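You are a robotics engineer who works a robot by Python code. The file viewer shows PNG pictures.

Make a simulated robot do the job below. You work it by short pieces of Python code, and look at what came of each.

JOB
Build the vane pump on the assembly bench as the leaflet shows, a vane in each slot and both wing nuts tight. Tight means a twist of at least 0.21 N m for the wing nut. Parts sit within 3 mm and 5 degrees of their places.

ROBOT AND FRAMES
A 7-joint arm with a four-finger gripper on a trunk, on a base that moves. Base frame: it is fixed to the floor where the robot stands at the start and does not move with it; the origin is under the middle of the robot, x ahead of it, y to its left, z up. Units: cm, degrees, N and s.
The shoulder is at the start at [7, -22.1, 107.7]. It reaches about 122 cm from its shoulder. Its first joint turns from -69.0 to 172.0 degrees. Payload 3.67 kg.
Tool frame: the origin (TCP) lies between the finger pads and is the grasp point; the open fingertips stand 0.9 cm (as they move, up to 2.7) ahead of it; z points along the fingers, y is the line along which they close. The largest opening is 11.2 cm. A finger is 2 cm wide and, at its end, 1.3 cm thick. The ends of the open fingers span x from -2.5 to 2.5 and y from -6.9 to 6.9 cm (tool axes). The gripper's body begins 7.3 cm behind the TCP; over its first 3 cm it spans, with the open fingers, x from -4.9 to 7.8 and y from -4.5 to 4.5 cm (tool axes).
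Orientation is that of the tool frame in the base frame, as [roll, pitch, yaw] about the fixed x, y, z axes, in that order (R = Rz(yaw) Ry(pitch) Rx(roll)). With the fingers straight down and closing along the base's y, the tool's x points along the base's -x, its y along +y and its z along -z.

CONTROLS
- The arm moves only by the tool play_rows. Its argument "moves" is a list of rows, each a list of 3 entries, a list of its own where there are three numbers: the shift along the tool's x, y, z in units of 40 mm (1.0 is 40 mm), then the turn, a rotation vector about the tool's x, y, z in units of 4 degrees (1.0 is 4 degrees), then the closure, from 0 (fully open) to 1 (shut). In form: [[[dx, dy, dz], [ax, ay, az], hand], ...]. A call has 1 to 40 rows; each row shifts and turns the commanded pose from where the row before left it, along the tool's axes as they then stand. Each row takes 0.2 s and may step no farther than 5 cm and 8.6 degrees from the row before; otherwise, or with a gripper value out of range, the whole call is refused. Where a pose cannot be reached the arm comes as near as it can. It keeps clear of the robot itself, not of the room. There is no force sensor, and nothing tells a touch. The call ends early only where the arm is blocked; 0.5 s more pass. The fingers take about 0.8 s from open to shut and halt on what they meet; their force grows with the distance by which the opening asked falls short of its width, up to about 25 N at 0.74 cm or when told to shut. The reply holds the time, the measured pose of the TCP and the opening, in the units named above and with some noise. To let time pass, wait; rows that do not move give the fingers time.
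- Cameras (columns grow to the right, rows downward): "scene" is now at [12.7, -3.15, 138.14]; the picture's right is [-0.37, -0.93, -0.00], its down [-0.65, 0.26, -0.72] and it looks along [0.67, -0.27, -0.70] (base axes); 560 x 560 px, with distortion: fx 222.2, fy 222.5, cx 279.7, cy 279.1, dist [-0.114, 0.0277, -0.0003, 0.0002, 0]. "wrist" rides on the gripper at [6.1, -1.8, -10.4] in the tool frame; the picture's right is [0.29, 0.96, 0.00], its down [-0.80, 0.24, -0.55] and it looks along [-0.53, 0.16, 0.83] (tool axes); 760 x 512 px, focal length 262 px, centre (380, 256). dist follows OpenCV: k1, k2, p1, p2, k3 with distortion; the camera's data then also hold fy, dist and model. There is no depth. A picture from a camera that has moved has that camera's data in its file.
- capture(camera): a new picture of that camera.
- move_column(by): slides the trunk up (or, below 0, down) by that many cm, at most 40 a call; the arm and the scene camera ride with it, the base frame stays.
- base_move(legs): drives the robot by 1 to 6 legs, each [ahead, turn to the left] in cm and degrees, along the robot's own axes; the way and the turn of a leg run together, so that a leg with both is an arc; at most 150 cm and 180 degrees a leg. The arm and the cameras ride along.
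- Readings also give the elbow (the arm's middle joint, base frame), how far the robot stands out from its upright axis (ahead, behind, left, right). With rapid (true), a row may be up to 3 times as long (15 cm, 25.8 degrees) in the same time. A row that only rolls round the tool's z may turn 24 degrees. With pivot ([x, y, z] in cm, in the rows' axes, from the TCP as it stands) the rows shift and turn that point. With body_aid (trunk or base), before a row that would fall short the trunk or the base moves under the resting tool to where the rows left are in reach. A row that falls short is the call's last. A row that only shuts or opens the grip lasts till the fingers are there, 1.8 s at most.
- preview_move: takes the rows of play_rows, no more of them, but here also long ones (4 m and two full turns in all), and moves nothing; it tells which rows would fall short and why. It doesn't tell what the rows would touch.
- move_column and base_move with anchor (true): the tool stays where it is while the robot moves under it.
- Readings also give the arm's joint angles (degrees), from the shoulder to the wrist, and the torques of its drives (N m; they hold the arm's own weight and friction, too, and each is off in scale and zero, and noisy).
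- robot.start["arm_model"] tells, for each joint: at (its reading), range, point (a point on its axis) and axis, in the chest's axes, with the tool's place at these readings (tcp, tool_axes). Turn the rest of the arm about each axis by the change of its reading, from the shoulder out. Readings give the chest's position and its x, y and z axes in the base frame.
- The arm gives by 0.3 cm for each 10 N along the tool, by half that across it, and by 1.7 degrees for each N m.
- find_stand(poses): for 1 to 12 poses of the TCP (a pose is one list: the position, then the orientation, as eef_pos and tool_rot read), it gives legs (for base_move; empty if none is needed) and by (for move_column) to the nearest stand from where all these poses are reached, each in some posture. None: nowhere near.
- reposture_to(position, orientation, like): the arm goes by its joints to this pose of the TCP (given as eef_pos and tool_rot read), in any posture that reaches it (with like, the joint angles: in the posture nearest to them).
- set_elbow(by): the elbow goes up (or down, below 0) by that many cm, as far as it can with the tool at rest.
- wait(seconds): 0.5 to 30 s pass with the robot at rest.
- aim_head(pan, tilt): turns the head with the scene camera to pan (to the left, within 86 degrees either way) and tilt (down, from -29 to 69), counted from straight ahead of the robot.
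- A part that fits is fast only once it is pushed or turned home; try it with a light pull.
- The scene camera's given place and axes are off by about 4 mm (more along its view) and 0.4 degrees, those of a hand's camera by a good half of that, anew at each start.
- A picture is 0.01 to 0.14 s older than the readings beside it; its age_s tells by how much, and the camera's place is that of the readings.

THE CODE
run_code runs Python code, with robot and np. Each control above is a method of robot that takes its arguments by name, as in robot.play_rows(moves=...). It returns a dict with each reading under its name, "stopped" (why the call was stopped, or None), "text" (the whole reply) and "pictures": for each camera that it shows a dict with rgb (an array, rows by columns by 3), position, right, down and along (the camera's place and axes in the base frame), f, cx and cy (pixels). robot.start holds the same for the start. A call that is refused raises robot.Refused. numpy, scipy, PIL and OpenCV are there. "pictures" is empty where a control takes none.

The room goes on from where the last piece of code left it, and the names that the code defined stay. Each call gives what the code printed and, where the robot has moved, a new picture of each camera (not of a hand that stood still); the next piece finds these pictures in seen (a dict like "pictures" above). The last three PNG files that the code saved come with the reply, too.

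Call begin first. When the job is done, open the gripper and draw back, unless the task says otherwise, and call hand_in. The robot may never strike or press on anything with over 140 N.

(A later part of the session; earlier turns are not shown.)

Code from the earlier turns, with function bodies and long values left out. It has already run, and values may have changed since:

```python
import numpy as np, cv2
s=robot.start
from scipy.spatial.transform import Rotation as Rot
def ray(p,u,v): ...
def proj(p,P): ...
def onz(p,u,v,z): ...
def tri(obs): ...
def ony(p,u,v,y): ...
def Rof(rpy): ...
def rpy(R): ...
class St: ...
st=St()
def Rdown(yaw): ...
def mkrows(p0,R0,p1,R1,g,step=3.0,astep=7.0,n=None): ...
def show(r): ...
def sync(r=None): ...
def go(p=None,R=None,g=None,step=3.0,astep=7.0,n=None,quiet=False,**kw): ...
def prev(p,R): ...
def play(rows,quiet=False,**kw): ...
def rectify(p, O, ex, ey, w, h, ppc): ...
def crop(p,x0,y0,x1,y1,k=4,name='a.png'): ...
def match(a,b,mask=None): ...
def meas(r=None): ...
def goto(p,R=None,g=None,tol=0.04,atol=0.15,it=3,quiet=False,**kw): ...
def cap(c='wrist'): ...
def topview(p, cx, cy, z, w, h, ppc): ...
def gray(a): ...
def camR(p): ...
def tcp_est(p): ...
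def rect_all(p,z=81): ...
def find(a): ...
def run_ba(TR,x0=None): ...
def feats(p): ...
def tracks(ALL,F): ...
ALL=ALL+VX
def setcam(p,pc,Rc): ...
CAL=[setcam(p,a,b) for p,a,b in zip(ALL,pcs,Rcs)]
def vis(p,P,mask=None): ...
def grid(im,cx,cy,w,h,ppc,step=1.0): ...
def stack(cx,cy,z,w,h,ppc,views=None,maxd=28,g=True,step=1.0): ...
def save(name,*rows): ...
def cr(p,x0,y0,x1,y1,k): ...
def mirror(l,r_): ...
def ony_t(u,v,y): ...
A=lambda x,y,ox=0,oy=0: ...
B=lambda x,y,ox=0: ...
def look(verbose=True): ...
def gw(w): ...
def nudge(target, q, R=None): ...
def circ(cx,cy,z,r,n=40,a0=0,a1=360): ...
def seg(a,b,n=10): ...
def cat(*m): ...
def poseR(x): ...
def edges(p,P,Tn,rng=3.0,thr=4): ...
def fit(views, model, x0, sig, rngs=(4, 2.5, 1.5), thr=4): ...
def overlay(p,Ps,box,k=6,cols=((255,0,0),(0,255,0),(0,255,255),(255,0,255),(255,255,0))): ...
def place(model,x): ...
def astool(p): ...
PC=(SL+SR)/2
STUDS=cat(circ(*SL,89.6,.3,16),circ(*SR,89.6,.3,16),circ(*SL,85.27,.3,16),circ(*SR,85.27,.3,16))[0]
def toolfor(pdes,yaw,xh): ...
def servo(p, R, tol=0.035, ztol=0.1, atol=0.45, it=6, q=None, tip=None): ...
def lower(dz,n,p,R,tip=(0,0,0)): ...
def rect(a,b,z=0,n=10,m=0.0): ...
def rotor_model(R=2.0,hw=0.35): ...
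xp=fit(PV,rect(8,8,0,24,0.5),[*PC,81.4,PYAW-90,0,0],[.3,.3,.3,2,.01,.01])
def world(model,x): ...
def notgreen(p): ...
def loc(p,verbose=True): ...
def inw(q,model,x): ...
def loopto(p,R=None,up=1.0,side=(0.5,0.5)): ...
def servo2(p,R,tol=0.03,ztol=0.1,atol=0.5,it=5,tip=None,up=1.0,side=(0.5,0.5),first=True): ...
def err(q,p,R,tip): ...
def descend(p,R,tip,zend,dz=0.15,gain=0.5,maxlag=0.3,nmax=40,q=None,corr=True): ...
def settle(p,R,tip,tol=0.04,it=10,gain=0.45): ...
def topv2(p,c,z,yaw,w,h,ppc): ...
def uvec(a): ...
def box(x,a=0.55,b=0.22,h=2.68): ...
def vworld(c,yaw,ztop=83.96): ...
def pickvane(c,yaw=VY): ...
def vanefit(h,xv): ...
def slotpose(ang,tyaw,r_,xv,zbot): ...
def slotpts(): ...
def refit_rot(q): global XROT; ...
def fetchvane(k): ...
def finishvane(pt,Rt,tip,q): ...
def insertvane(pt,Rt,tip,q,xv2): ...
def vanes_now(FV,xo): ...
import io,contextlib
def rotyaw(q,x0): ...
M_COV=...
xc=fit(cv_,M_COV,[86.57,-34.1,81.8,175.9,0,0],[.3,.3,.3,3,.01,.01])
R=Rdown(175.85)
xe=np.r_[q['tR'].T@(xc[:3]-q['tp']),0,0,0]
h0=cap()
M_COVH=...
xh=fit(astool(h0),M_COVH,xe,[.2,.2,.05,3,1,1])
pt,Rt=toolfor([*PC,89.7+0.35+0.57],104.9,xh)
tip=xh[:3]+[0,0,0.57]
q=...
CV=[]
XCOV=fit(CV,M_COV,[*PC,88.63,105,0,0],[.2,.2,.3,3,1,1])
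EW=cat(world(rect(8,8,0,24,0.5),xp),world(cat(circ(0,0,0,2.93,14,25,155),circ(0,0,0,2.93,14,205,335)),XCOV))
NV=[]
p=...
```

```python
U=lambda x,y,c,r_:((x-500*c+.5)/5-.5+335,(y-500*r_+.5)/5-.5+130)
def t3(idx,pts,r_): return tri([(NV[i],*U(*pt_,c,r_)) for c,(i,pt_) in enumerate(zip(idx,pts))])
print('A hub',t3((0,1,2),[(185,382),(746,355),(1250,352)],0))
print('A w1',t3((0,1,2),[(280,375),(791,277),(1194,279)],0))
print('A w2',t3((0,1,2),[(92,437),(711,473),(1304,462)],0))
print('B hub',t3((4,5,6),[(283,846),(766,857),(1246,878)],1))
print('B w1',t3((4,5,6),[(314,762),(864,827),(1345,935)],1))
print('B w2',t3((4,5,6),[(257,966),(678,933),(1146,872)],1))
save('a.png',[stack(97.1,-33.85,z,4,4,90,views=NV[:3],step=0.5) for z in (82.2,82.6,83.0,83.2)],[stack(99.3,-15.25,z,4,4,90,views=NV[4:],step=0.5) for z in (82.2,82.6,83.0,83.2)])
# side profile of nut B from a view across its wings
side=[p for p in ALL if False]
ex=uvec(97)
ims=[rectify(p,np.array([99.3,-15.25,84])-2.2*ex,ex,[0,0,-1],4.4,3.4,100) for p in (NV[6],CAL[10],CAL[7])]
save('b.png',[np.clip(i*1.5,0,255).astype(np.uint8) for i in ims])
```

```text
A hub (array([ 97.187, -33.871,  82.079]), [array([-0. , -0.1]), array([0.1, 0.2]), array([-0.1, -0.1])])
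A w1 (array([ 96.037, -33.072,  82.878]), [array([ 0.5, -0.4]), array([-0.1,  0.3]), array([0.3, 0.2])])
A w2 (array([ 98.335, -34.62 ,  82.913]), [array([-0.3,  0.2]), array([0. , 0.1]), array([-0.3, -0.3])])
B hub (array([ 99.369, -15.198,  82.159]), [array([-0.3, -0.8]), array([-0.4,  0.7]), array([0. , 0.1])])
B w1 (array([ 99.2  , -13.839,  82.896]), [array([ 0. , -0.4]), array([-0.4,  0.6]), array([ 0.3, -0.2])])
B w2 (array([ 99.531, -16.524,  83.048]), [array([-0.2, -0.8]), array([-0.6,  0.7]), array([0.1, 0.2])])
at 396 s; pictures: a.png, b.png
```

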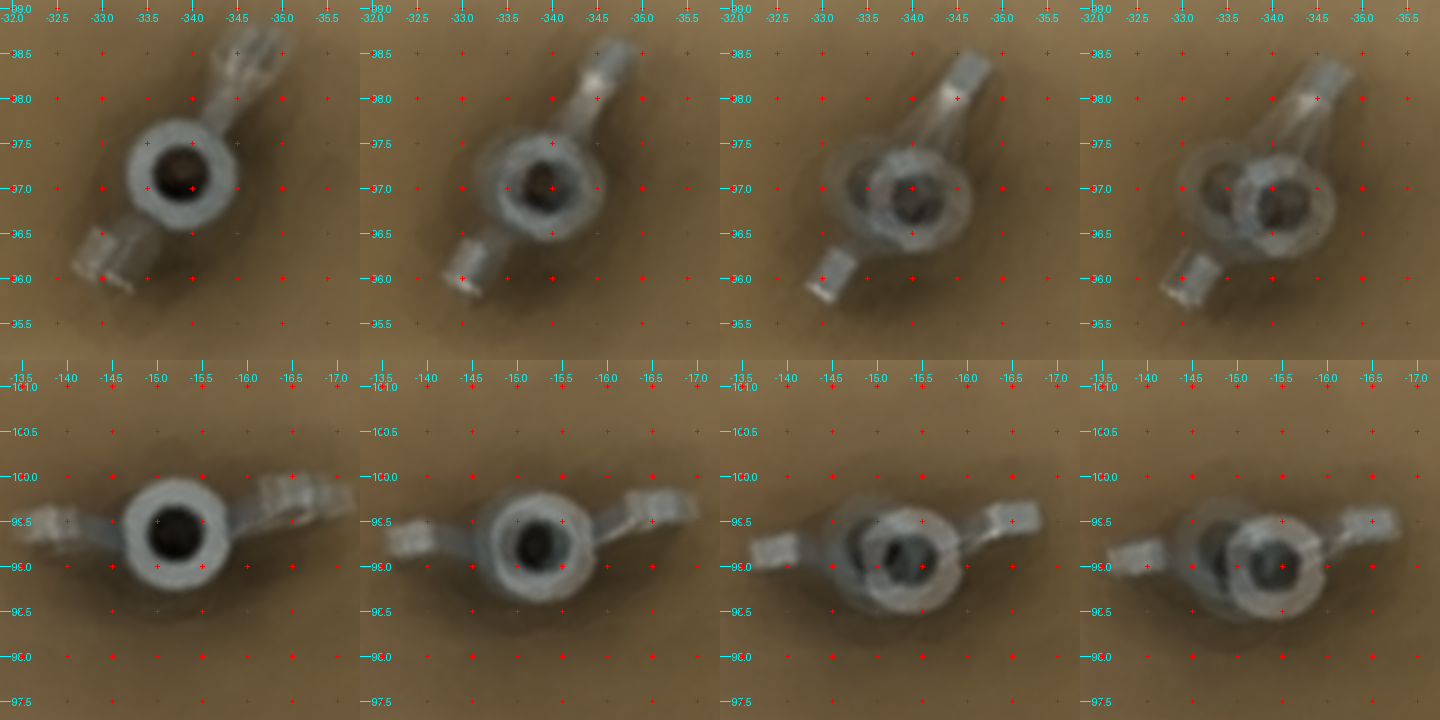

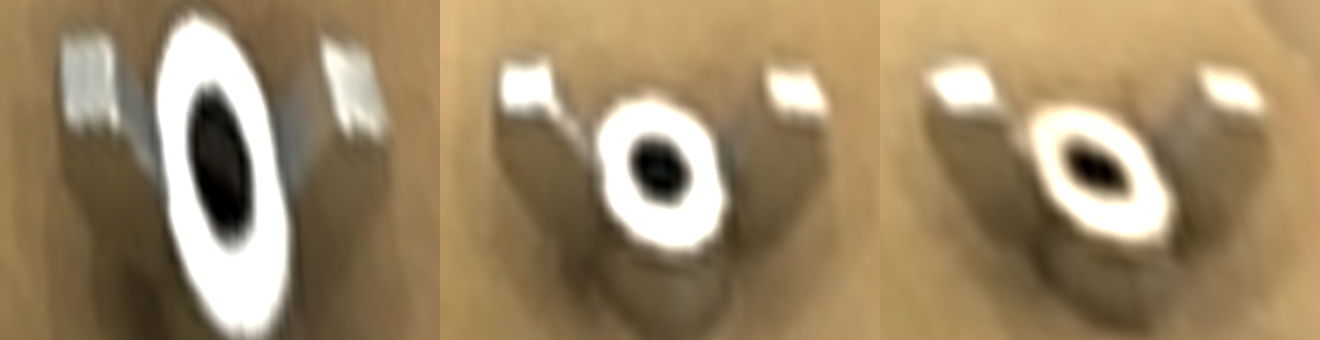

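```python
def wing(sg): return cat(seg([sg*1.18,.16,1.65],[sg*1.56,.16,1.65],5),seg([sg*1.18,-.16,1.65],[sg*1.56,-.16,1.65],5),seg([sg*1.62,-.12,1.65],[sg*1.62,.12,1.65],3))
M_NUT=cat(circ(0,0,.83,.61,12,25,155),circ(0,0,.83,.61,12,205,335),circ(0,0,.83,.31,14),wing(1),wing(-1))
xa=fit(NV[:3],M_NUT,[97.19,-33.86,81.29,146,0,0],[.2,.2,.1,4,.01,.01],rngs=(2,1.5,1))
xb2=fit(NV[4:],M_NUT,[99.37,-15.2,81.29,97,0,0],[.2,.2,.1,4,.01,.01],rngs=(2,1.5,1))
DL=0.55
def nutrel(q,x0,sig=(.2,.2,.01,5,.01,.01)):
    return fit(q,M_NUT,x0,sig,rngs=(2.5,1.5,1))
R=Rdown(xa[3]);NT=np.array([DL,0.0,2.55+1.08])
p=np.array([*xa[:2],81.29])-R@NT
go([st.p[0],st.p[1],90],quiet=True)
go(p+[0,0,4],R,g=gw(2.4),quiet=True);go(p+[0,0,1.2])
q=look();x=nutrel(q,[*xa[:2],81.29,xa[3],0,0])
save('a.png',[overlay(q,[place(M_NUT,x)],(345,160,435,260),9)])
```

```text
fit [ 97.196 -33.86   81.251 146.117   0.      0.   ] n 192 med 0.1
fit [ 99.377 -15.205  81.311  97.826  -0.      0.   ] n 188 med 0.3
t 398.7 pos [97.79, -34.02, 86.46] rot [-180.0, 0.2, 146.1] w 2.37 q [115.0, 20.7, 25.6, 56.9, -35.5, -65.4, 43.1] stop None
loc n 1 0 in (1, 0) corr [ 0.001  0.016 -0.016  0.006 -0.003 -0.002] tcp [ 97.831 -34.019  86.392] [-179.993    0.225  146.127]
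fit [ 97.283 -33.79   81.29  145.626   0.     -0.   ] n 64 med 0.17
at 399 s; pictures: scene, wrist, a.png
```

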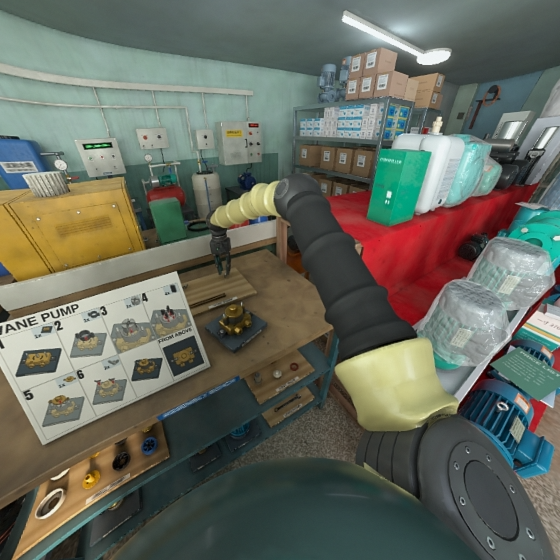

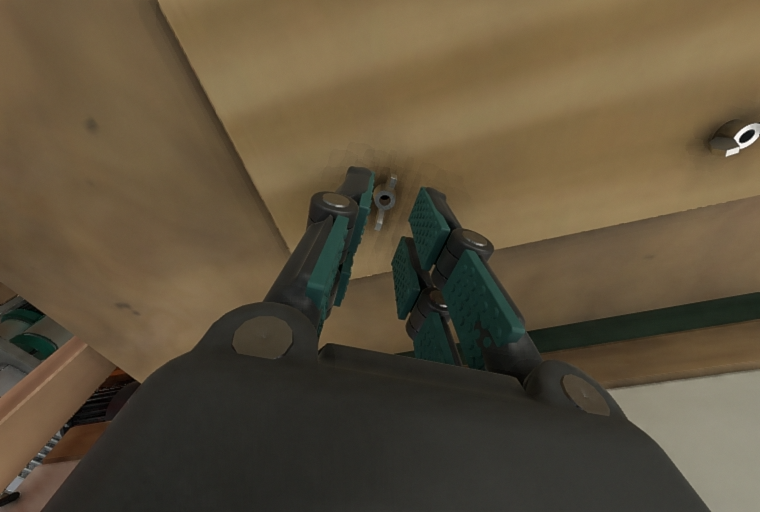

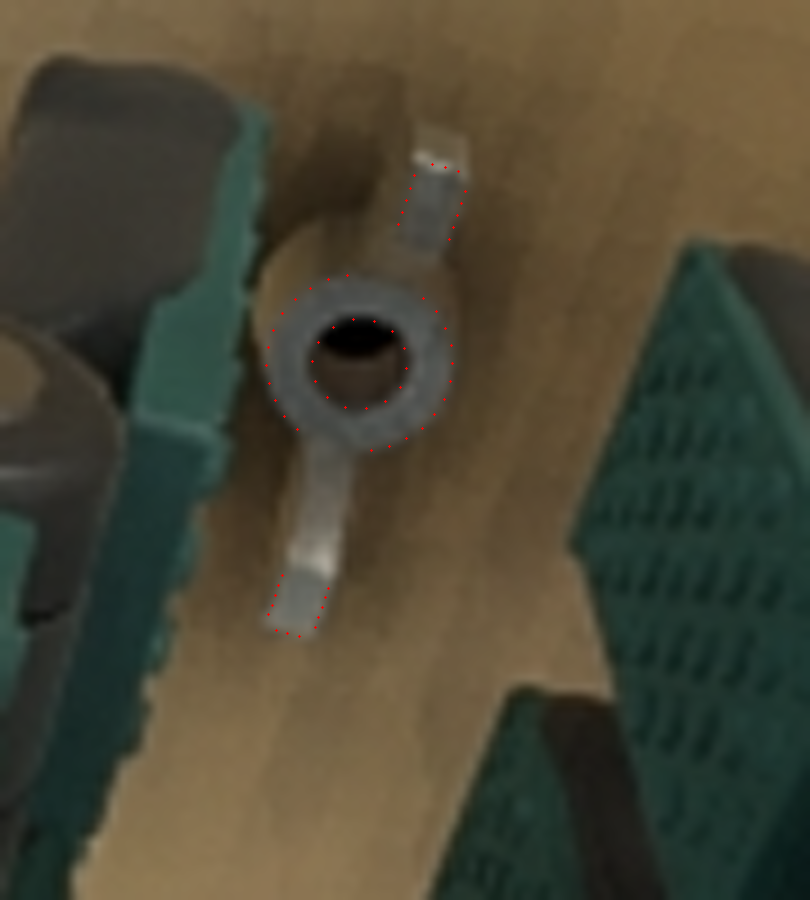

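```python
def quietly(f,*a,**k):
    with contextlib.redirect_stdout(io.StringIO()): return f(*a,**k)
def picknut(xn,DL=0.55,hgt=1.08):
    NT=np.array([DL,-0.01,2.55+hgt])
    for i in range(10):
        q=look(False);x=quietly(nutrel,q,[*xn[:2],81.28,xn[3],0,0],(.2,.2,.04,5,.01,.01))
        e=x[:3]-(q['tp']+q['tR']@NT);da=(x[3]-rpy(q['tR'])[2]+180)%360-180
        print(' e',e,'da %.1f'%da)
        if np.hypot(*e[:2])<0.06 and abs(e[2])<0.05: break
        go(st.p+e*(0.5 if np.linalg.norm(e)<0.25 else 0.9),quiet=True,step=1)
    inh=q['tR'].T@(x[:3]-q['tp']);print('nut base in tool',inh)
    pre=q
    go(g=gw(0.7),n=1,quiet=True);q1=look(False)
    r=go(g=1.0,n=1);go(n=1,quiet=True);q2=look(False)
    go(st.p+[0,0,1.0],step=0.5,quiet=True);go(st.p+[0,0,4])
    h=cap()
    return inh,pre,q1,q2,h
inh,pre,q1,q2,h=picknut(xa)
def nut_in_tool(inh): return M_NUT[0]*[1,1,-1]+inh
save('a.png',[overlay(astool(z),[nut_in_tool(inh)],(360,160,425,250),7) for z in (q1,q2,h)],[overlay(astool(z),[],(360,160,425,250),7) for z in (q1,q2,h)])
```

```text
e [-0.093 -0.063 -1.483] da -0.4
 e [-0.046  0.076 -0.008] da -0.3
 e [-0.045  0.072  0.012] da -0.3
 e [-0.039  0.07  -0.002] da -0.3
 e [ 0.078 -0.002  0.01 ] da -0.3
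 e [0.064 0.01  0.025] da -0.1
 e [0.076 0.002 0.01 ] da -0.1
 e [0.07  0.006 0.018] da -0.0
 e [-0.003 -0.012 -0.023] da -0.2
nut base in tool [ 0.546 -0.021  3.653]
t 403.2 pos [97.68, -34.15, 84.91] rot [-180.0, 0.0, 146.3] w 0.34 q [114.2, 20.7, 25.3, 57.0, -35.3, -64.5, 42.9] stop None
t 405.2 pos [97.89, -34.23, 89.79] rot [-180.0, 0.0, 146.3] w 0.34 q [117.1, 20.7, 25.8, 56.2, -35.1, -68.2, 42.6] stop None
at 405 s; pictures: scene, wrist, a.png
```

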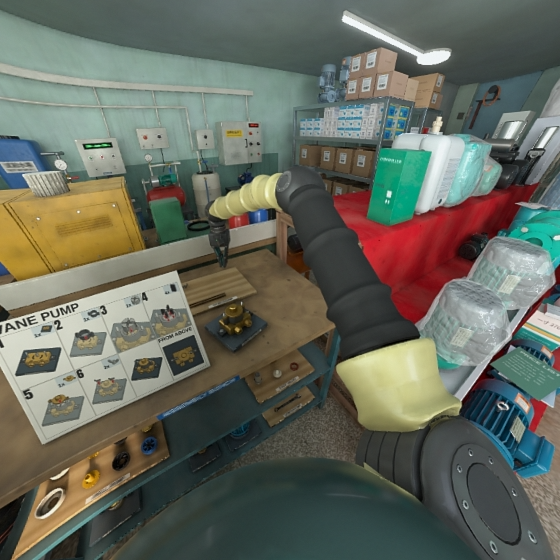

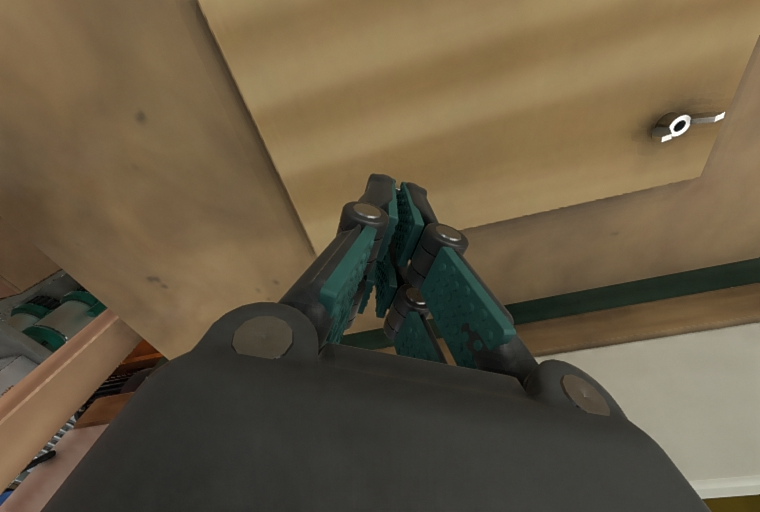

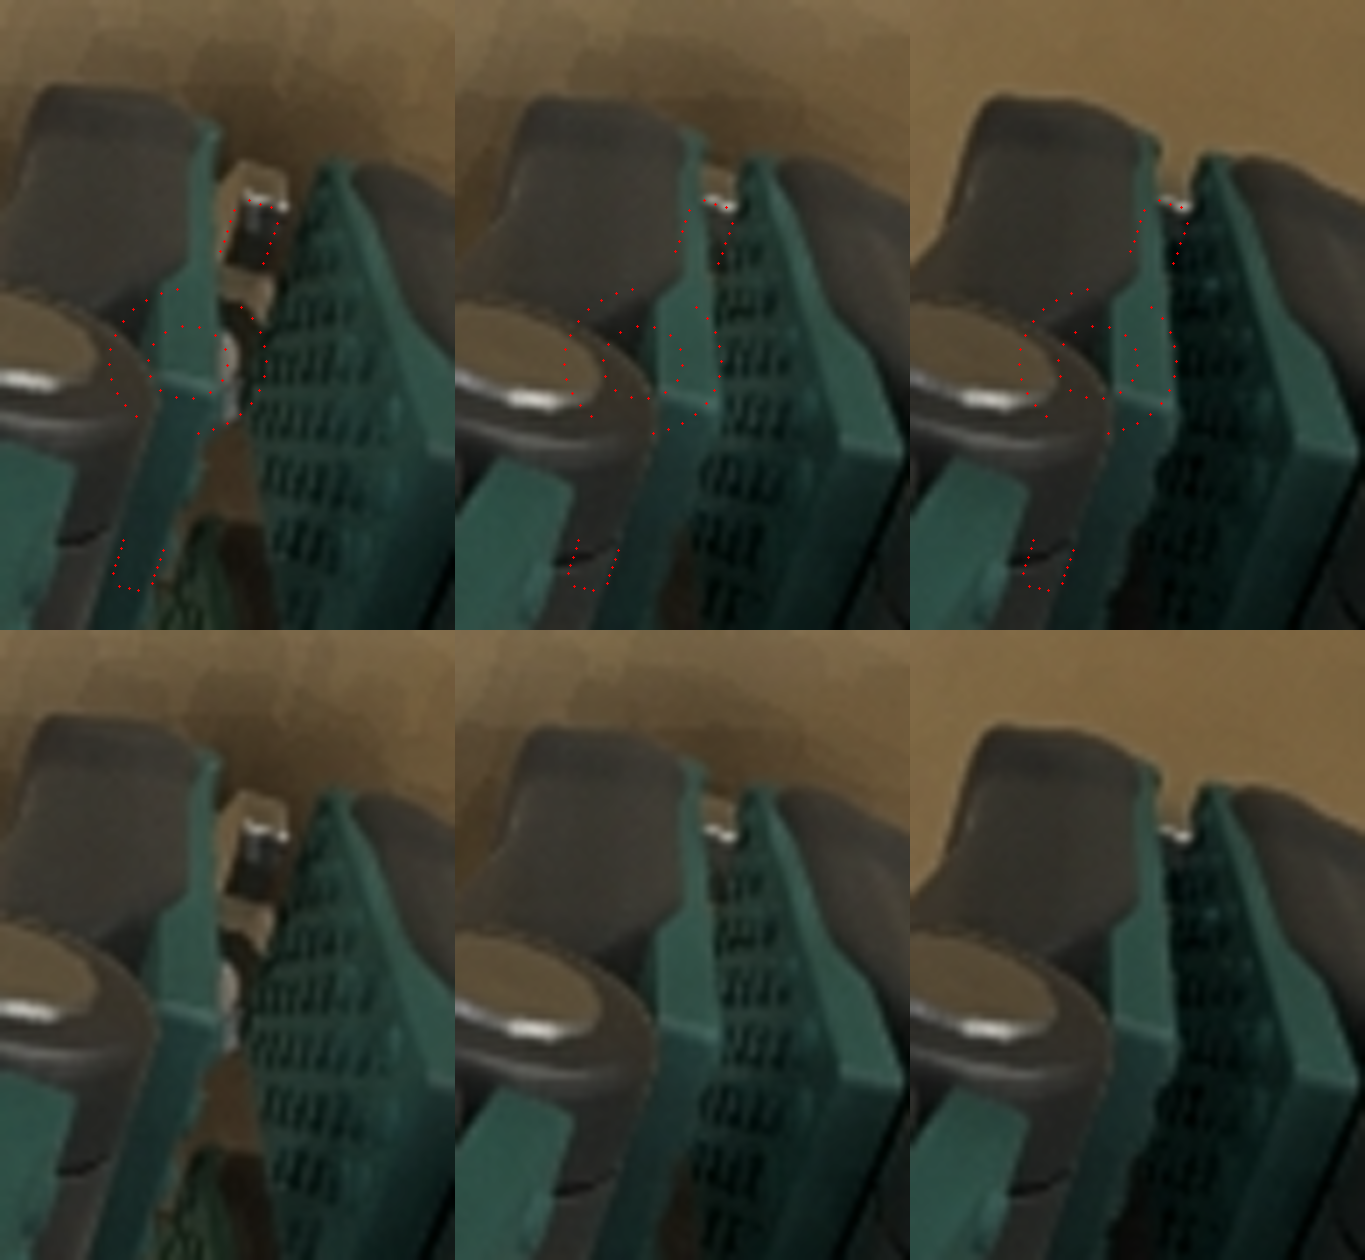

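```python
SL=np.array([64.97,-20.465]);SR=np.array([66.93,-27.815])
NT=np.array([0.546,0.0,3.65])
go([st.p[0],st.p[1],96],quiet=True)
go([72,-27,97],Rdown(200),quiet=True)
go([68,-25,96.5],Rdown(290),quiet=True)
prev([66,-23,96],Rdown(400))
go([66,-23,96],Rdown(400));print(st.last['text'])
Rt=Rdown(400);pt=np.array([*SL,90.1])-Rt@NT
go(pt+[0,0,1.2],quiet=True);q=look()
go(st.p+err(q,pt,Rt,NT),(Rt@q['tR'].T)@st.R,quiet=True,step=1)
q=settle(pt,Rt,NT);print(rpy(q['tR']))
STUDS=cat(circ(*SL,89.6,.3,16),circ(*SR,89.6,.3,16),circ(*SL,88.66,.3,16),circ(*SR,88.66,.3,16))[0]
save('a.png',[overlay(q,[nut_in_tool(NT)@q['tR'].T+q['tp'],STUDS,EW[0]],(320,110,480,270),6)])
```

```text
every row is in reach
t 415.3 pos [66.03, -22.9, 96.27] rot [179.9, -0.1, 39.5] w 0.34 q [128.1, 49.5, 54.8, 115.1, -70.1, -76.4, -163.8] stop None
t: 415.3
eef_pos: [66.03, -22.9, 96.27]
tool_rot: [179.9, -0.1, 39.5]
width: 0.34
joint angles: [128.1, 49.5, 54.8, 115.1, -70.1, -76.4, -163.8]
joint torques: [29.31, -12.24, 15.4, -7.89, -0.06, 0.01, 0.04]
elbow: [36.86, -59.59, 128.61]
joints allow a turn about the tool's z of: [360.0, -10.0]
trunk travel left (down, up): [-52.5, 31.5]
robot x, y, heading: [-0.11, 0.26, 0.1]
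stands out: [72.0, 28.0, 30.0, 69.2]
chest position: [-0.05, -0.05, 107.76]
chest axes: [[1.0, 0.0, -0.0002], [0.0, 1.0, 0.0005], [0.0002, -0.0005, 1.0]]
head pan, tilt: [-34.9, 35.1]
loc n 61 81 in (53, 71) corr [-0.109  0.039  0.06   0.02  -0.018 -0.003] tcp [ 64.816 -20.785  94.882] [179.81   -0.015  40.006]
 e [-0.087  0.1   -0.057]
 e [ 0.013  0.073 -0.023]
 e [ 0.014  0.08  -0.022]
 e [ 0.074 -0.019 -0.028]
 e [ 0.077  0.02  -0.025]
 e [ 0.074  0.02  -0.021]
 e [-0.011 -0.028  0.02 ]
[179.889  -0.036  40.012]
at 419 s; pictures: scene, wrist, a.png
```

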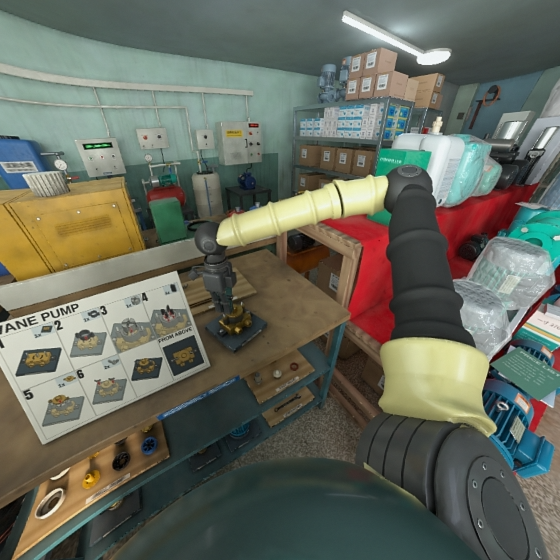

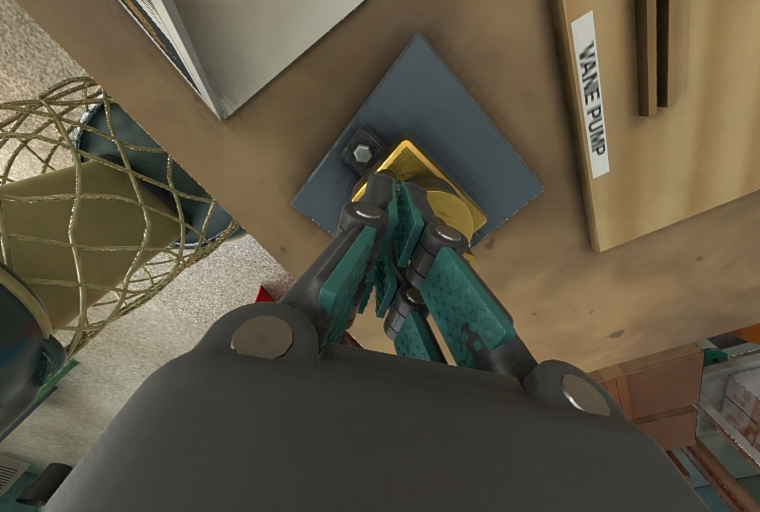

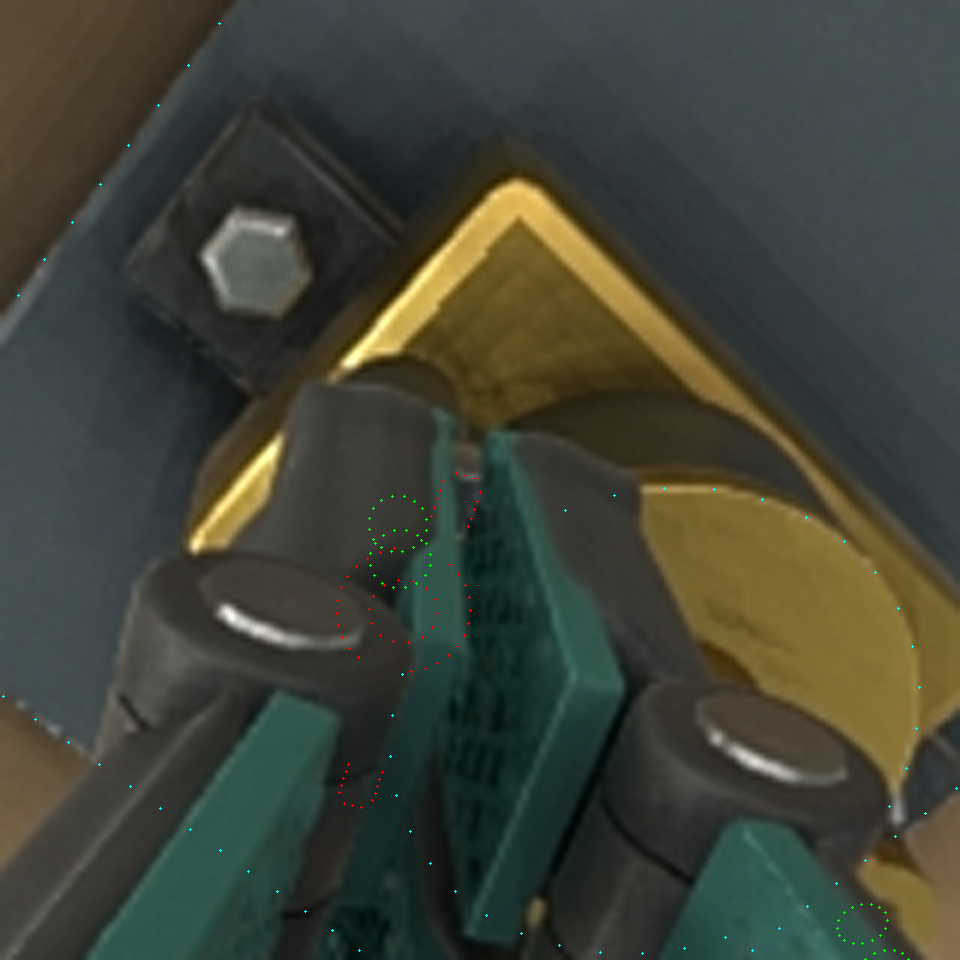

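```python
def nutpos(q,NT): return q['tp']+q['tR']@NT
def touchdown(S,NT,q,zmin=89.0,laglim=0.17):
    lags=[q['tp'][2]-st.p[2]]
    for i in range(16):
        n=nutpos(q,NT);e=(S-n[:2])*0.5
        r=go(st.p+[e[0],e[1],-0.1],quiet=True);q=look(False);n=nutpos(q,NT)
        if n[2]>89.75: lags.append(q['tp'][2]-st.p[2])
        lag=q['tp'][2]-st.p[2]-np.mean(lags)
        print('nut z %.2f lag %.2f'%(n[2],lag),'xy',S-n[:2],r['joint torques'],r['width'],rpy(q['tR']))
        if (lag>laglim and n[2]<89.85) or n[2]<zmin: break
    return q,np.mean(lags)
q,lag0=touchdown(SL,NT,q)
save('a.png',[overlay(astool(q),[nut_in_tool(NT)],(360,160,425,250),9)])
```

```text
nut z 89.97 lag -0.00 xy [-0.023 -0.072] [30.05, -11.66, 15.61, -7.71, 0.02, 0.03, 0.07] 0.34 [179.886  -0.041  40.02 ]
nut z 89.93 lag 0.04 xy [ 0.04 -0.02] [29.33, -11.43, 15.48, -7.59, 0.18, 0.01, 0.01] 0.34 [179.895  -0.104  40.009]
nut z 89.78 lag -0.01 xy [-0.034  0.009] [29.41, -11.2, 15.45, -7.08, 0.1, 0.04, 0.03] 0.34 [179.898  -0.092  40.005]
nut z 89.79 lag 0.08 xy [-0.027  0.003] [29.08, -12.22, 15.4, -7.53, 0.14, -0.11, 0.07] 0.34 [179.894  -0.089  39.999]
nut z 89.68 lag 0.07 xy [-0.023  0.042] [29.21, -10.96, 15.28, -7.95, 0.03, -0.05, 0.03] 0.34 [179.897  -0.061  40.012]
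nut z 89.57 lag 0.06 xy [0.017 0.025] [28.99, -12.66, 15.48, -7.81, 0.13, 0.52, -0.01] 0.34 [179.791   0.056  39.992]
nut z 89.55 lag 0.14 xy [0.016 0.028] [28.68, -12.13, 15.66, -7.66, 0.13, 0.66, 0.0] 0.34 [179.795   0.066  39.994]
nut z 89.46 lag 0.15 xy [0.019 0.018] [28.09, -13.27, 15.58, -6.23, 0.32, 0.99, 0.05] 0.34 [179.76    0.067  39.932]
nut z 89.30 lag 0.09 xy [0.034 0.012] [28.34, -13.34, 16.09, -5.98, 0.46, 0.88, 0.04] 0.34 [-179.912    0.354   39.964]
nut z 89.24 lag 0.13 xy [0.042 0.019] [28.3, -13.66, 15.83, -6.44, 0.65, 0.99, -0.02] 0.34 [-179.897    0.352   39.995]
nut z 89.08 lag 0.07 xy [0.017 0.029] [29.22, -12.16, 16.54, -7.99, 0.03, 1.21, -0.02] 0.34 [-179.812    0.37    39.917]
nut z 89.02 lag 0.11 xy [0.032 0.057] [28.89, -14.4, 16.02, -6.62, 0.5, 0.73, 0.02] 0.34 [-179.821    0.349   39.899]
nut z 89.00 lag 0.19 xy [0.038 0.061] [28.35, -14.37, 15.67, -8.69, -0.25, 1.61, 0.02] 0.34 [-179.814    0.369   39.904]
at 426 s; pictures: scene, wrist, a.png
```

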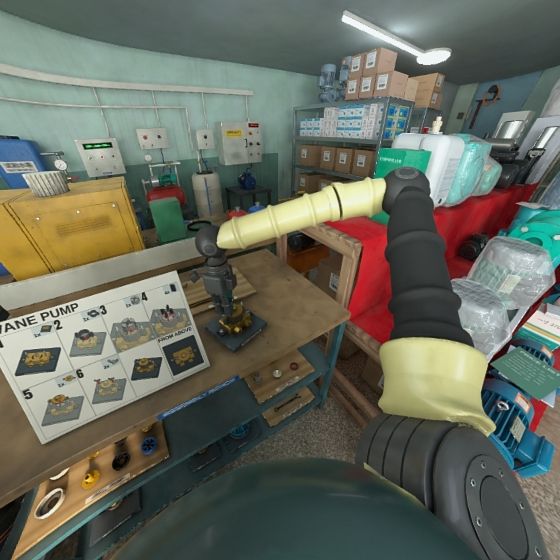

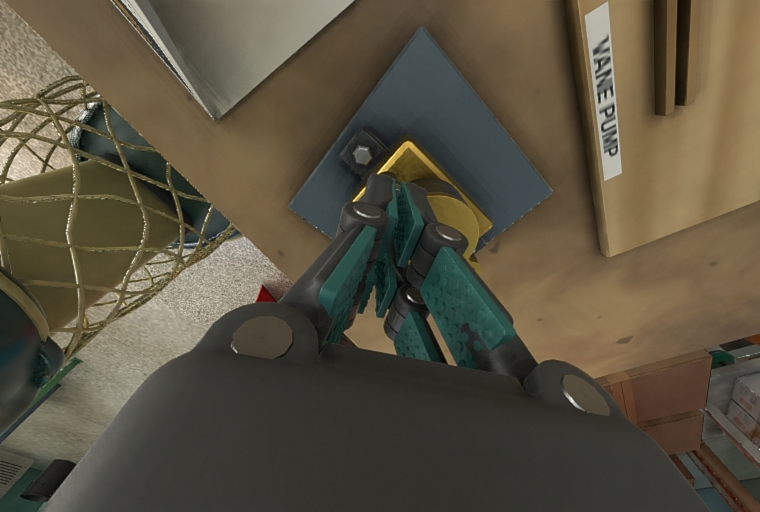

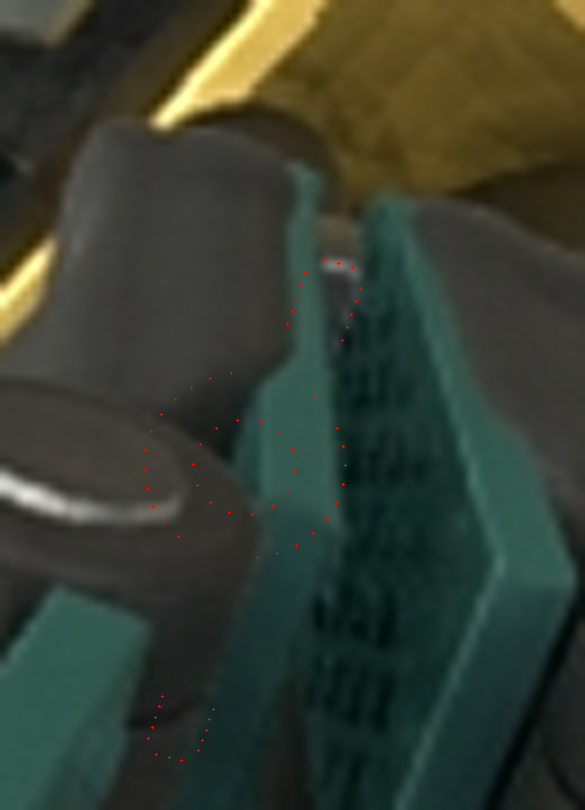

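```python
print(st.p-q['tp'],lag0)
def wrench(r):
    # jacobian from the arm model
    am=s['arm_model'];qd=np.array(r['joint angles'])-am['at']
    Rr=np.eye(3);t=np.zeros(3);axs=[];pts=[]
    for i in range(7):
        ax=Rr@np.array(am['axis'][i]);pp=Rr@np.array(am['point'][i])+t
        axs.append(ax);pts.append(pp)
        Q=Rot.from_rotvec(ax/np.linalg.norm(ax)*np.radians(qd[i])).as_matrix()
        t=Q@(t-pp)+pp;Rr=Q@Rr
    tcp=Rr@np.array(am['tcp'])+t;tipp=tcp+[0,0,-3.3]
    return np.array([np.cross(a,(tipp-p_)/100) for a,p_ in zip(axs,pts)]),np.array(axs)
Jv,Jw=wrench(st.last);print(Jv)
tq=np.array(st.last['joint torques'])
F=np.linalg.lstsq(Jv[4:6,:2],tq[4:6],rcond=None)[0];print('force exerted by the tool (N)',F)
```

```text
[-0.136  0.217 -0.21 ] 0.019925273384572506
[[ 0.183  0.     0.575]
 [ 0.011 -0.357  0.008]
 [ 0.13   0.326  0.434]
 [-0.497  0.192 -0.151]
 [-0.21   0.124  0.001]
 [ 0.13   0.219 -0.002]
 [ 0.    -0.    -0.   ]]
force exerted by the tool (N) [4.105 4.921]
at 426 s; pictures: none, as the robot has not moved
```

```python
def side(r):
    Jv,_=wrench(r);tq=np.array(r['joint torques'])
    return np.linalg.lstsq(Jv[4:6,:2],tq[4:6],rcond=None)[0]
def status(q,r,S,NT,lag0=0):
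    n=nutpos(q,NT)
    print('yaw %.1f nut z %.2f lag %.2f'%(rpy(q['tR'])[2]%360,n[2],q['tp'][2]-st.p[2]-lag0),'xy',S-n[:2],'F',np.round(side(r),1),'t1 %.1f t7 %.2f'%(r['joint torques'][0],r['joint torques'][6]),'w',r['width'])
for i in range(4):
    F=side(st.last)
    r=go(st.p+[*(-0.008*F),-0.06 if i else 0],quiet=True);q=look(False);status(q,r,SL,NT,lag0)
    if q['tp'][2]-st.p[2]-lag0>0.3: break
save('a.png',[overlay(astool(q),[nut_in_tool(NT)],(360,160,425,250),9)])
```

```text
yaw 39.9 nut z 88.99 lag 0.18 xy [0.046 0.07 ] F [4.4 5.5] t1 28.7 t7 0.03 w 0.34
yaw 39.9 nut z 88.98 lag 0.24 xy [0.039 0.052] F [1.9 1. ] t1 28.6 t7 -0.02 w 0.34
yaw 39.9 nut z 88.99 lag 0.30 xy [0.042 0.052] F [-2.9  1.7] t1 26.6 t7 0.00 w 0.34
yaw 39.9 nut z 88.99 lag 0.36 xy [0.041 0.062] F [-1.4  2.6] t1 25.0 t7 0.08 w 0.34
at 427 s; pictures: scene, wrist, a.png
```

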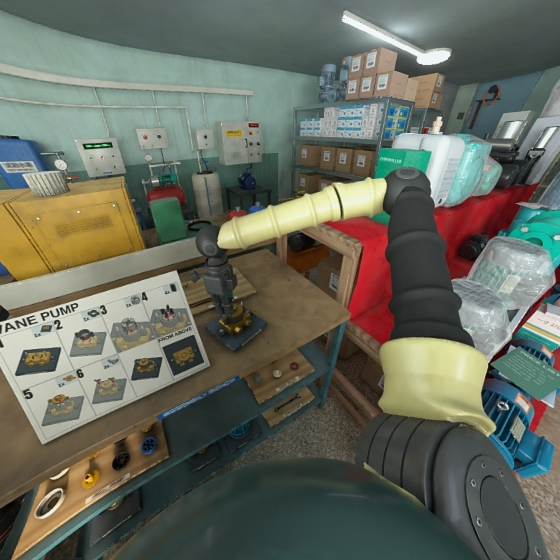

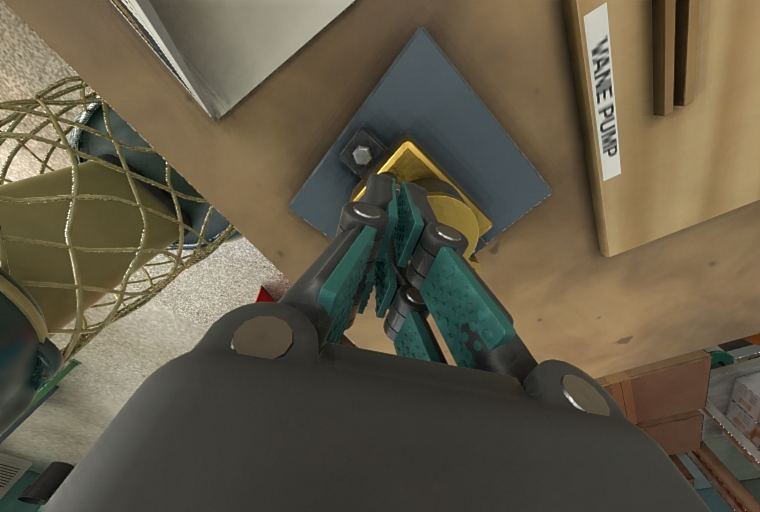

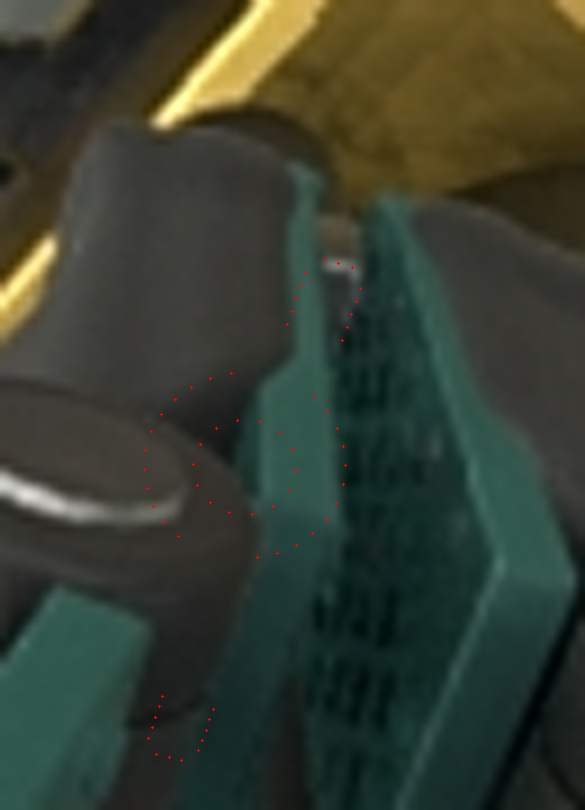

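```python
def turnrows(deg,NT,dz=0,dxy=(0,0),astep=7.0):
    n=max(1,int(np.ceil(abs(deg)/astep-1e-9)));rows=[];p,R=st.p.copy(),st.R.copy();piv=p+R@NT
    for i in range(1,n+1):
        Rn=Rot.from_euler('z',-deg*i/n,degrees=True).as_matrix()@st.R
        pn=piv+np.array([dxy[0],dxy[1],dz])*i/n-Rn@NT
        rows+=mkrows(p,R,pn,Rn,st.g,n=1);p,R=pn,Rn
    return rows
def twist(deg,S,NT,piece=20,lagt=0.12,tmax=0.16,lag0=0.0,q=None):
    done=0;q=look(False) if q is None else q
    while done<deg-1e-6:
        d=min(piece,deg-done);F=side(st.last);lag=q['tp'][2]-st.p[2]-lag0
        dxy=-0.006*np.where(np.abs(F)>1.5,F,0)
        r=play(turnrows(d,NT,dz=0.6*(lag-lagt),dxy=dxy),quiet=True);done+=d
        q=look(False);status(q,r,S,NT,lag0)
        if abs(r['joint torques'][6]-0.04)>tmax or r['width']>0.5: print('TORQUE');break
    return q,done
go(st.p+[0,0,0.12],quiet=True)
q,done=twist(100,SL,NT,lagt=0.18)
```

```text
yaw 20.0 nut z 88.98 lag 0.21 xy [0.057 0.053] F [-0.4  3.2] t1 28.8 t7 0.03 w 0.34
yaw 359.9 nut z 88.96 lag 0.16 xy [0.057 0.041] F [1.6 0.6] t1 27.9 t7 -0.03 w 0.34
yaw 339.9 nut z 88.96 lag 0.17 xy [0.08 0.  ] F [-0.1  4. ] t1 28.8 t7 0.04 w 0.34
yaw 319.7 nut z 88.96 lag 0.18 xy [ 0.079 -0.011] F [-2.   1.4] t1 28.5 t7 0.06 w 0.34
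yaw 299.8 nut z 88.96 lag 0.18 xy [ 0.062 -0.031] F [-0.8  1.6] t1 27.3 t7 0.09 w 0.34
at 432 s; pictures: scene, wrist
```

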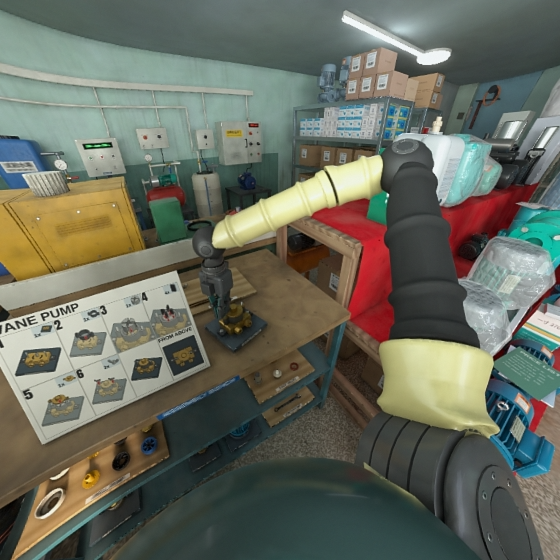

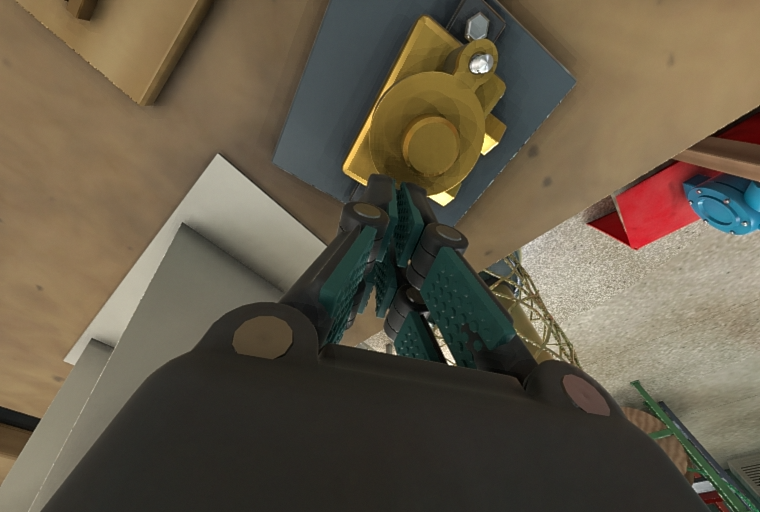

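```python
NT=np.array([0.60,0.0,3.65])
q,done=twist(105,SL,NT,piece=21,lagt=0.15,q=q)
print('pull')
for i in range(3):
    r=go(st.p+[0,0,0.12],quiet=True);q=look(False);status(q,r,SL,NT)
go(st.p+[0,0,q['tp'][2]-st.p[2]],quiet=True)
go(g=gw(1.6),n=1,quiet=True);go(n=1,quiet=True);q=look(False)
go(st.p+[0,0,1.3],quiet=True);go(g=gw(3.5),n=1,quiet=True);q=look()
x=fit(q,M_NUT,[*SL,88.93,195,0,0],[.1,.1,.1,5,1,1],rngs=(2.5,1.5,1))
save('a.png',[overlay(q,[place(M_NUT,x)],(335,150,435,260),9)])
```

```text
yaw 278.7 nut z 88.97 lag 0.17 xy [0.02  0.006] F [-1.6 -1.5] t1 27.6 t7 0.02 w 0.34
yaw 257.8 nut z 88.99 lag 0.18 xy [0.009 0.024] F [ 1.4 -2.5] t1 29.2 t7 -0.04 w 0.34
yaw 236.9 nut z 88.97 lag 0.14 xy [ 0.013 -0.01 ] F [ 1.7 -2.3] t1 30.6 t7 -0.01 w 0.34
yaw 215.7 nut z 88.96 lag 0.14 xy [ 0.001 -0.025] F [-5.5 -6.4] t1 29.0 t7 -0.06 w 0.34
yaw 194.6 nut z 88.96 lag 0.15 xy [-0.016 -0.001] F [-0.6 -1.8] t1 30.6 t7 0.02 w 0.34
pull
yaw 194.6 nut z 88.96 lag 0.03 xy [-0.013 -0.004] F [-0.6 -1.4] t1 31.8 t7 0.02 w 0.34
yaw 194.7 nut z 88.96 lag -0.09 xy [-0.01 -0.01] F [-0.4 -2.9] t1 33.2 t7 0.02 w 0.34
yaw 194.7 nut z 88.95 lag -0.22 xy [-0.    -0.025] F [ 3.  -5.1] t1 36.0 t7 0.00 w 0.34
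loc n 49 99 in (38, 82) corr [ 0.011 -0.058 -0.014 -0.011  0.012  0.103] tcp [ 65.63  -20.355  94.002] [-179.809   -0.097 -165.368]
fit [ 65.024 -20.432  88.898 194.383   0.704  -0.324] n 62 med 0.11
at 441 s; pictures: scene, wrist, a.png
```

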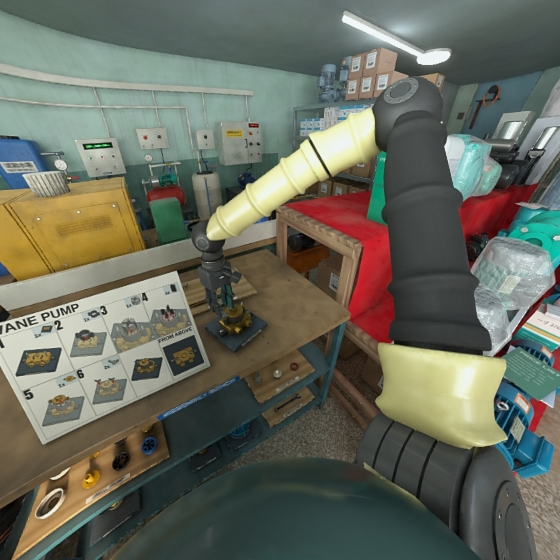

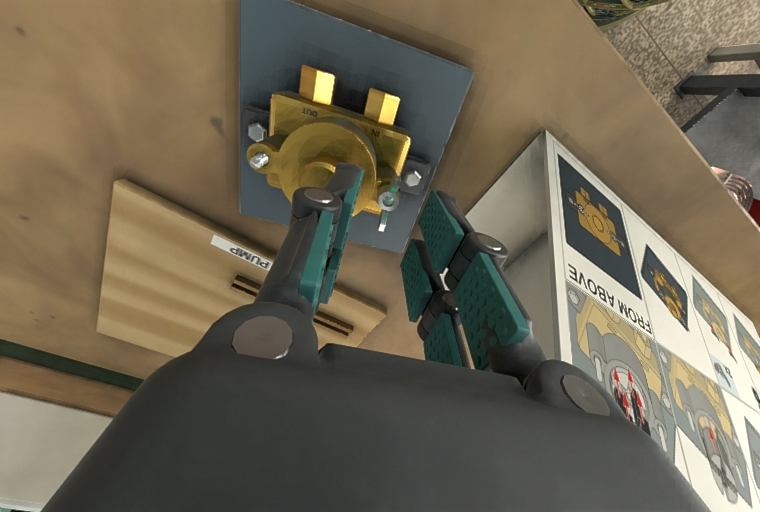

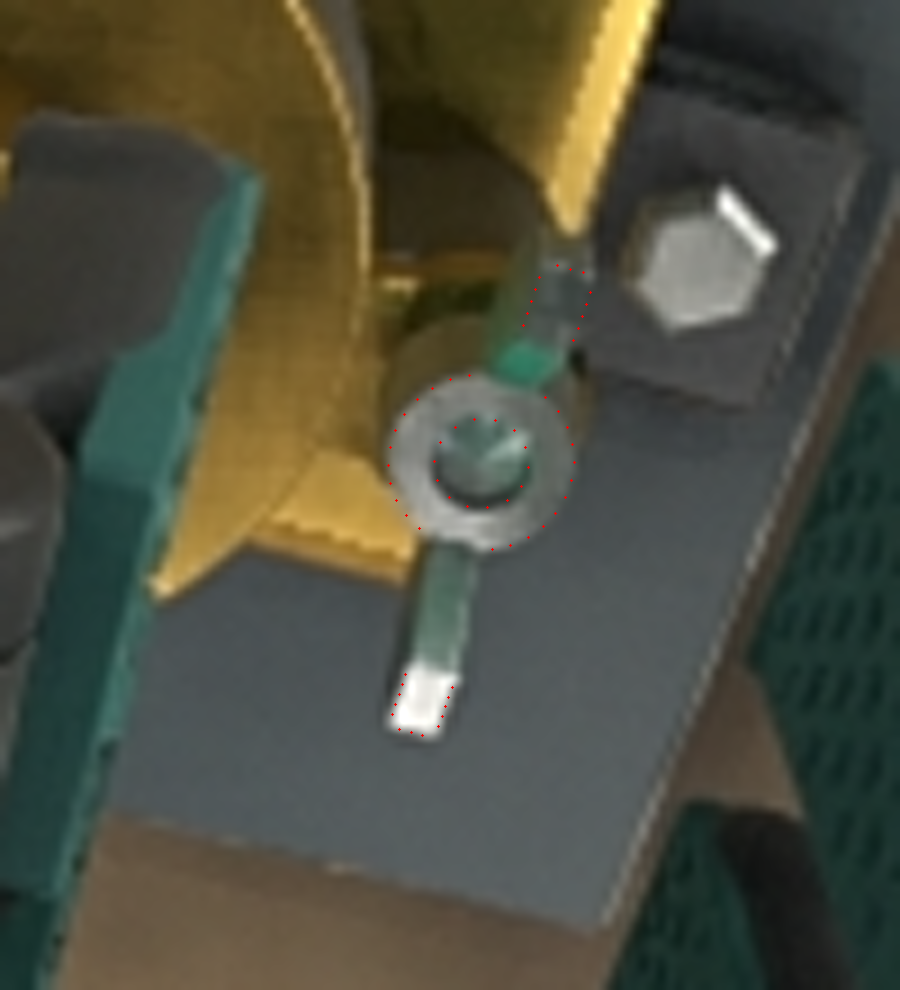

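```python
def yaw_of(R,ref):
    y=np.degrees(np.arctan2(R[1,0],R[0,0]));return ref+(y-ref+180)%360-180
def spin_to(S,NT,ycur,ynew,z):
    # free-air turn about the stud with the nut base reference at height z
    p=np.array([*S,z]);n=int(np.ceil(abs(ynew-ycur)/8));rows=[];a,Ra=st.p.copy(),st.R.copy()
    off=st.off
    for i in range(1,n+1):
        Rn=Rdown(ycur+(ynew-ycur)*i/n);pn=p-Rn@NT+off
        rows+=mkrows(a,Ra,pn,Rn,st.g,n=1 if i>1 else None);a,Ra=pn,Rn
    return play(rows,quiet=True)
st.off=np.zeros(3)
def regrip(S,NT,ycur,ystart,zb):
    go(g=gw(1.5),n=1,quiet=True)
    spin_to(S,NT,ycur,ystart,zb+1.5)
    R=Rdown(ystart);p=np.array([*S,zb])-R@NT
    q=look(False);go(st.p+err(q,p+[0,0,1.0],R,NT),(R@q['tR'].T)@st.R,quiet=True)
    q=look(False);go(st.p+err(q,p,R,NT),quiet=True,step=0.5)
    for i in range(8):
        q=look(False);e=err(q,p,R,NT)
        if np.hypot(*e[:2])<0.07 and abs(e[2])<0.07: break
        go(st.p+0.5*e,quiet=True)
    print('regrip err',e,rpy(q['tR']))
    pre=q
    go(g=gw(0.7),n=1,quiet=True);r=go(g=1.0,n=1,quiet=True);r=go(n=1,quiet=True)
    q=look(False);lag0=q['tp'][2]-st.p[2];status(q,r,S,NT,lag0)
    return q,lag0,pre
def release(S,NT,ycur,zb,q):
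    go(g=gw(1.5),n=1,quiet=True);go(n=1,quiet=True)
    go(st.p+[0,0,1.4],quiet=True,step=0.7);go(g=gw(3.2),n=1,quiet=True);q=look(False)
    x=fit(q,M_NUT,[*S,zb,ycur,0,0],[.03,.03,.15,5,.3,.3],rngs=(2.5,1.5,1))
    save('a.png',[overlay(q,[place(M_NUT,x)],(335,150,435,260),8)])
    return x,q
NT=np.array([0.60,0.0,3.65])
q,lag0,pre=regrip(SL,NT,194.5,374.5,88.9)
save('b.png',[overlay(pre,[place(M_NUT,[*SL,88.9,374.5,0,0])],(335,150,435,260),8)])
q,done=twist(180,SL,NT,piece=20,lagt=0.03,lag0=lag0,q=q)
if done==180: x,q=release(SL,NT,194.5,88.85,q)
```

```text
regrip err [ 0.032  0.059 -0.046] [179.814   0.308  14.465]
yaw 14.4 nut z 88.95 lag 0.00 xy [0.012 0.049] F [ 0.  -0.6] t1 29.1 t7 0.06 w 0.31
yaw 354.4 nut z 88.94 lag 0.01 xy [0.027 0.051] F [0.1 1.5] t1 28.9 t7 0.01 w 0.31
yaw 334.2 nut z 88.92 lag 0.01 xy [0.04  0.033] F [-4.4  0.8] t1 27.6 t7 0.01 w 0.31
yaw 314.2 nut z 88.89 lag -0.01 xy [0.038 0.02 ] F [ 1.  -1.8] t1 29.5 t7 0.02 w 0.31
yaw 294.5 nut z 88.92 lag 0.04 xy [0.021 0.01 ] F [ 0.5 -2.2] t1 27.7 t7 0.10 w 0.31
yaw 274.5 nut z 88.93 lag 0.05 xy [ 0.017 -0.003] F [0.5 1.3] t1 29.2 t7 0.00 w 0.31
yaw 254.2 nut z 88.92 lag 0.02 xy [0.024 0.007] F [0.8 4.5] t1 29.1 t7 0.03 w 0.31
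yaw 234.1 nut z 88.92 lag 0.02 xy [0.013 0.002] F [-4.4  1.8] t1 29.4 t7 0.02 w 0.31
yaw 214.3 nut z 88.91 lag 0.02 xy [-0.006 -0.012] F [-1.3  0.2] t1 28.6 t7 0.07 w 0.31
yaw 194.2 nut z 88.91 lag 0.02 xy [-0.007 -0.021] F [-1.4  0.5] t1 28.2 t7 -0.01 w 0.31
fit [ 64.984 -20.447  88.955 193.956   0.031   0.031] n 60 med 0.17
at 462 s; pictures: scene, wrist, b.png, a.png
```

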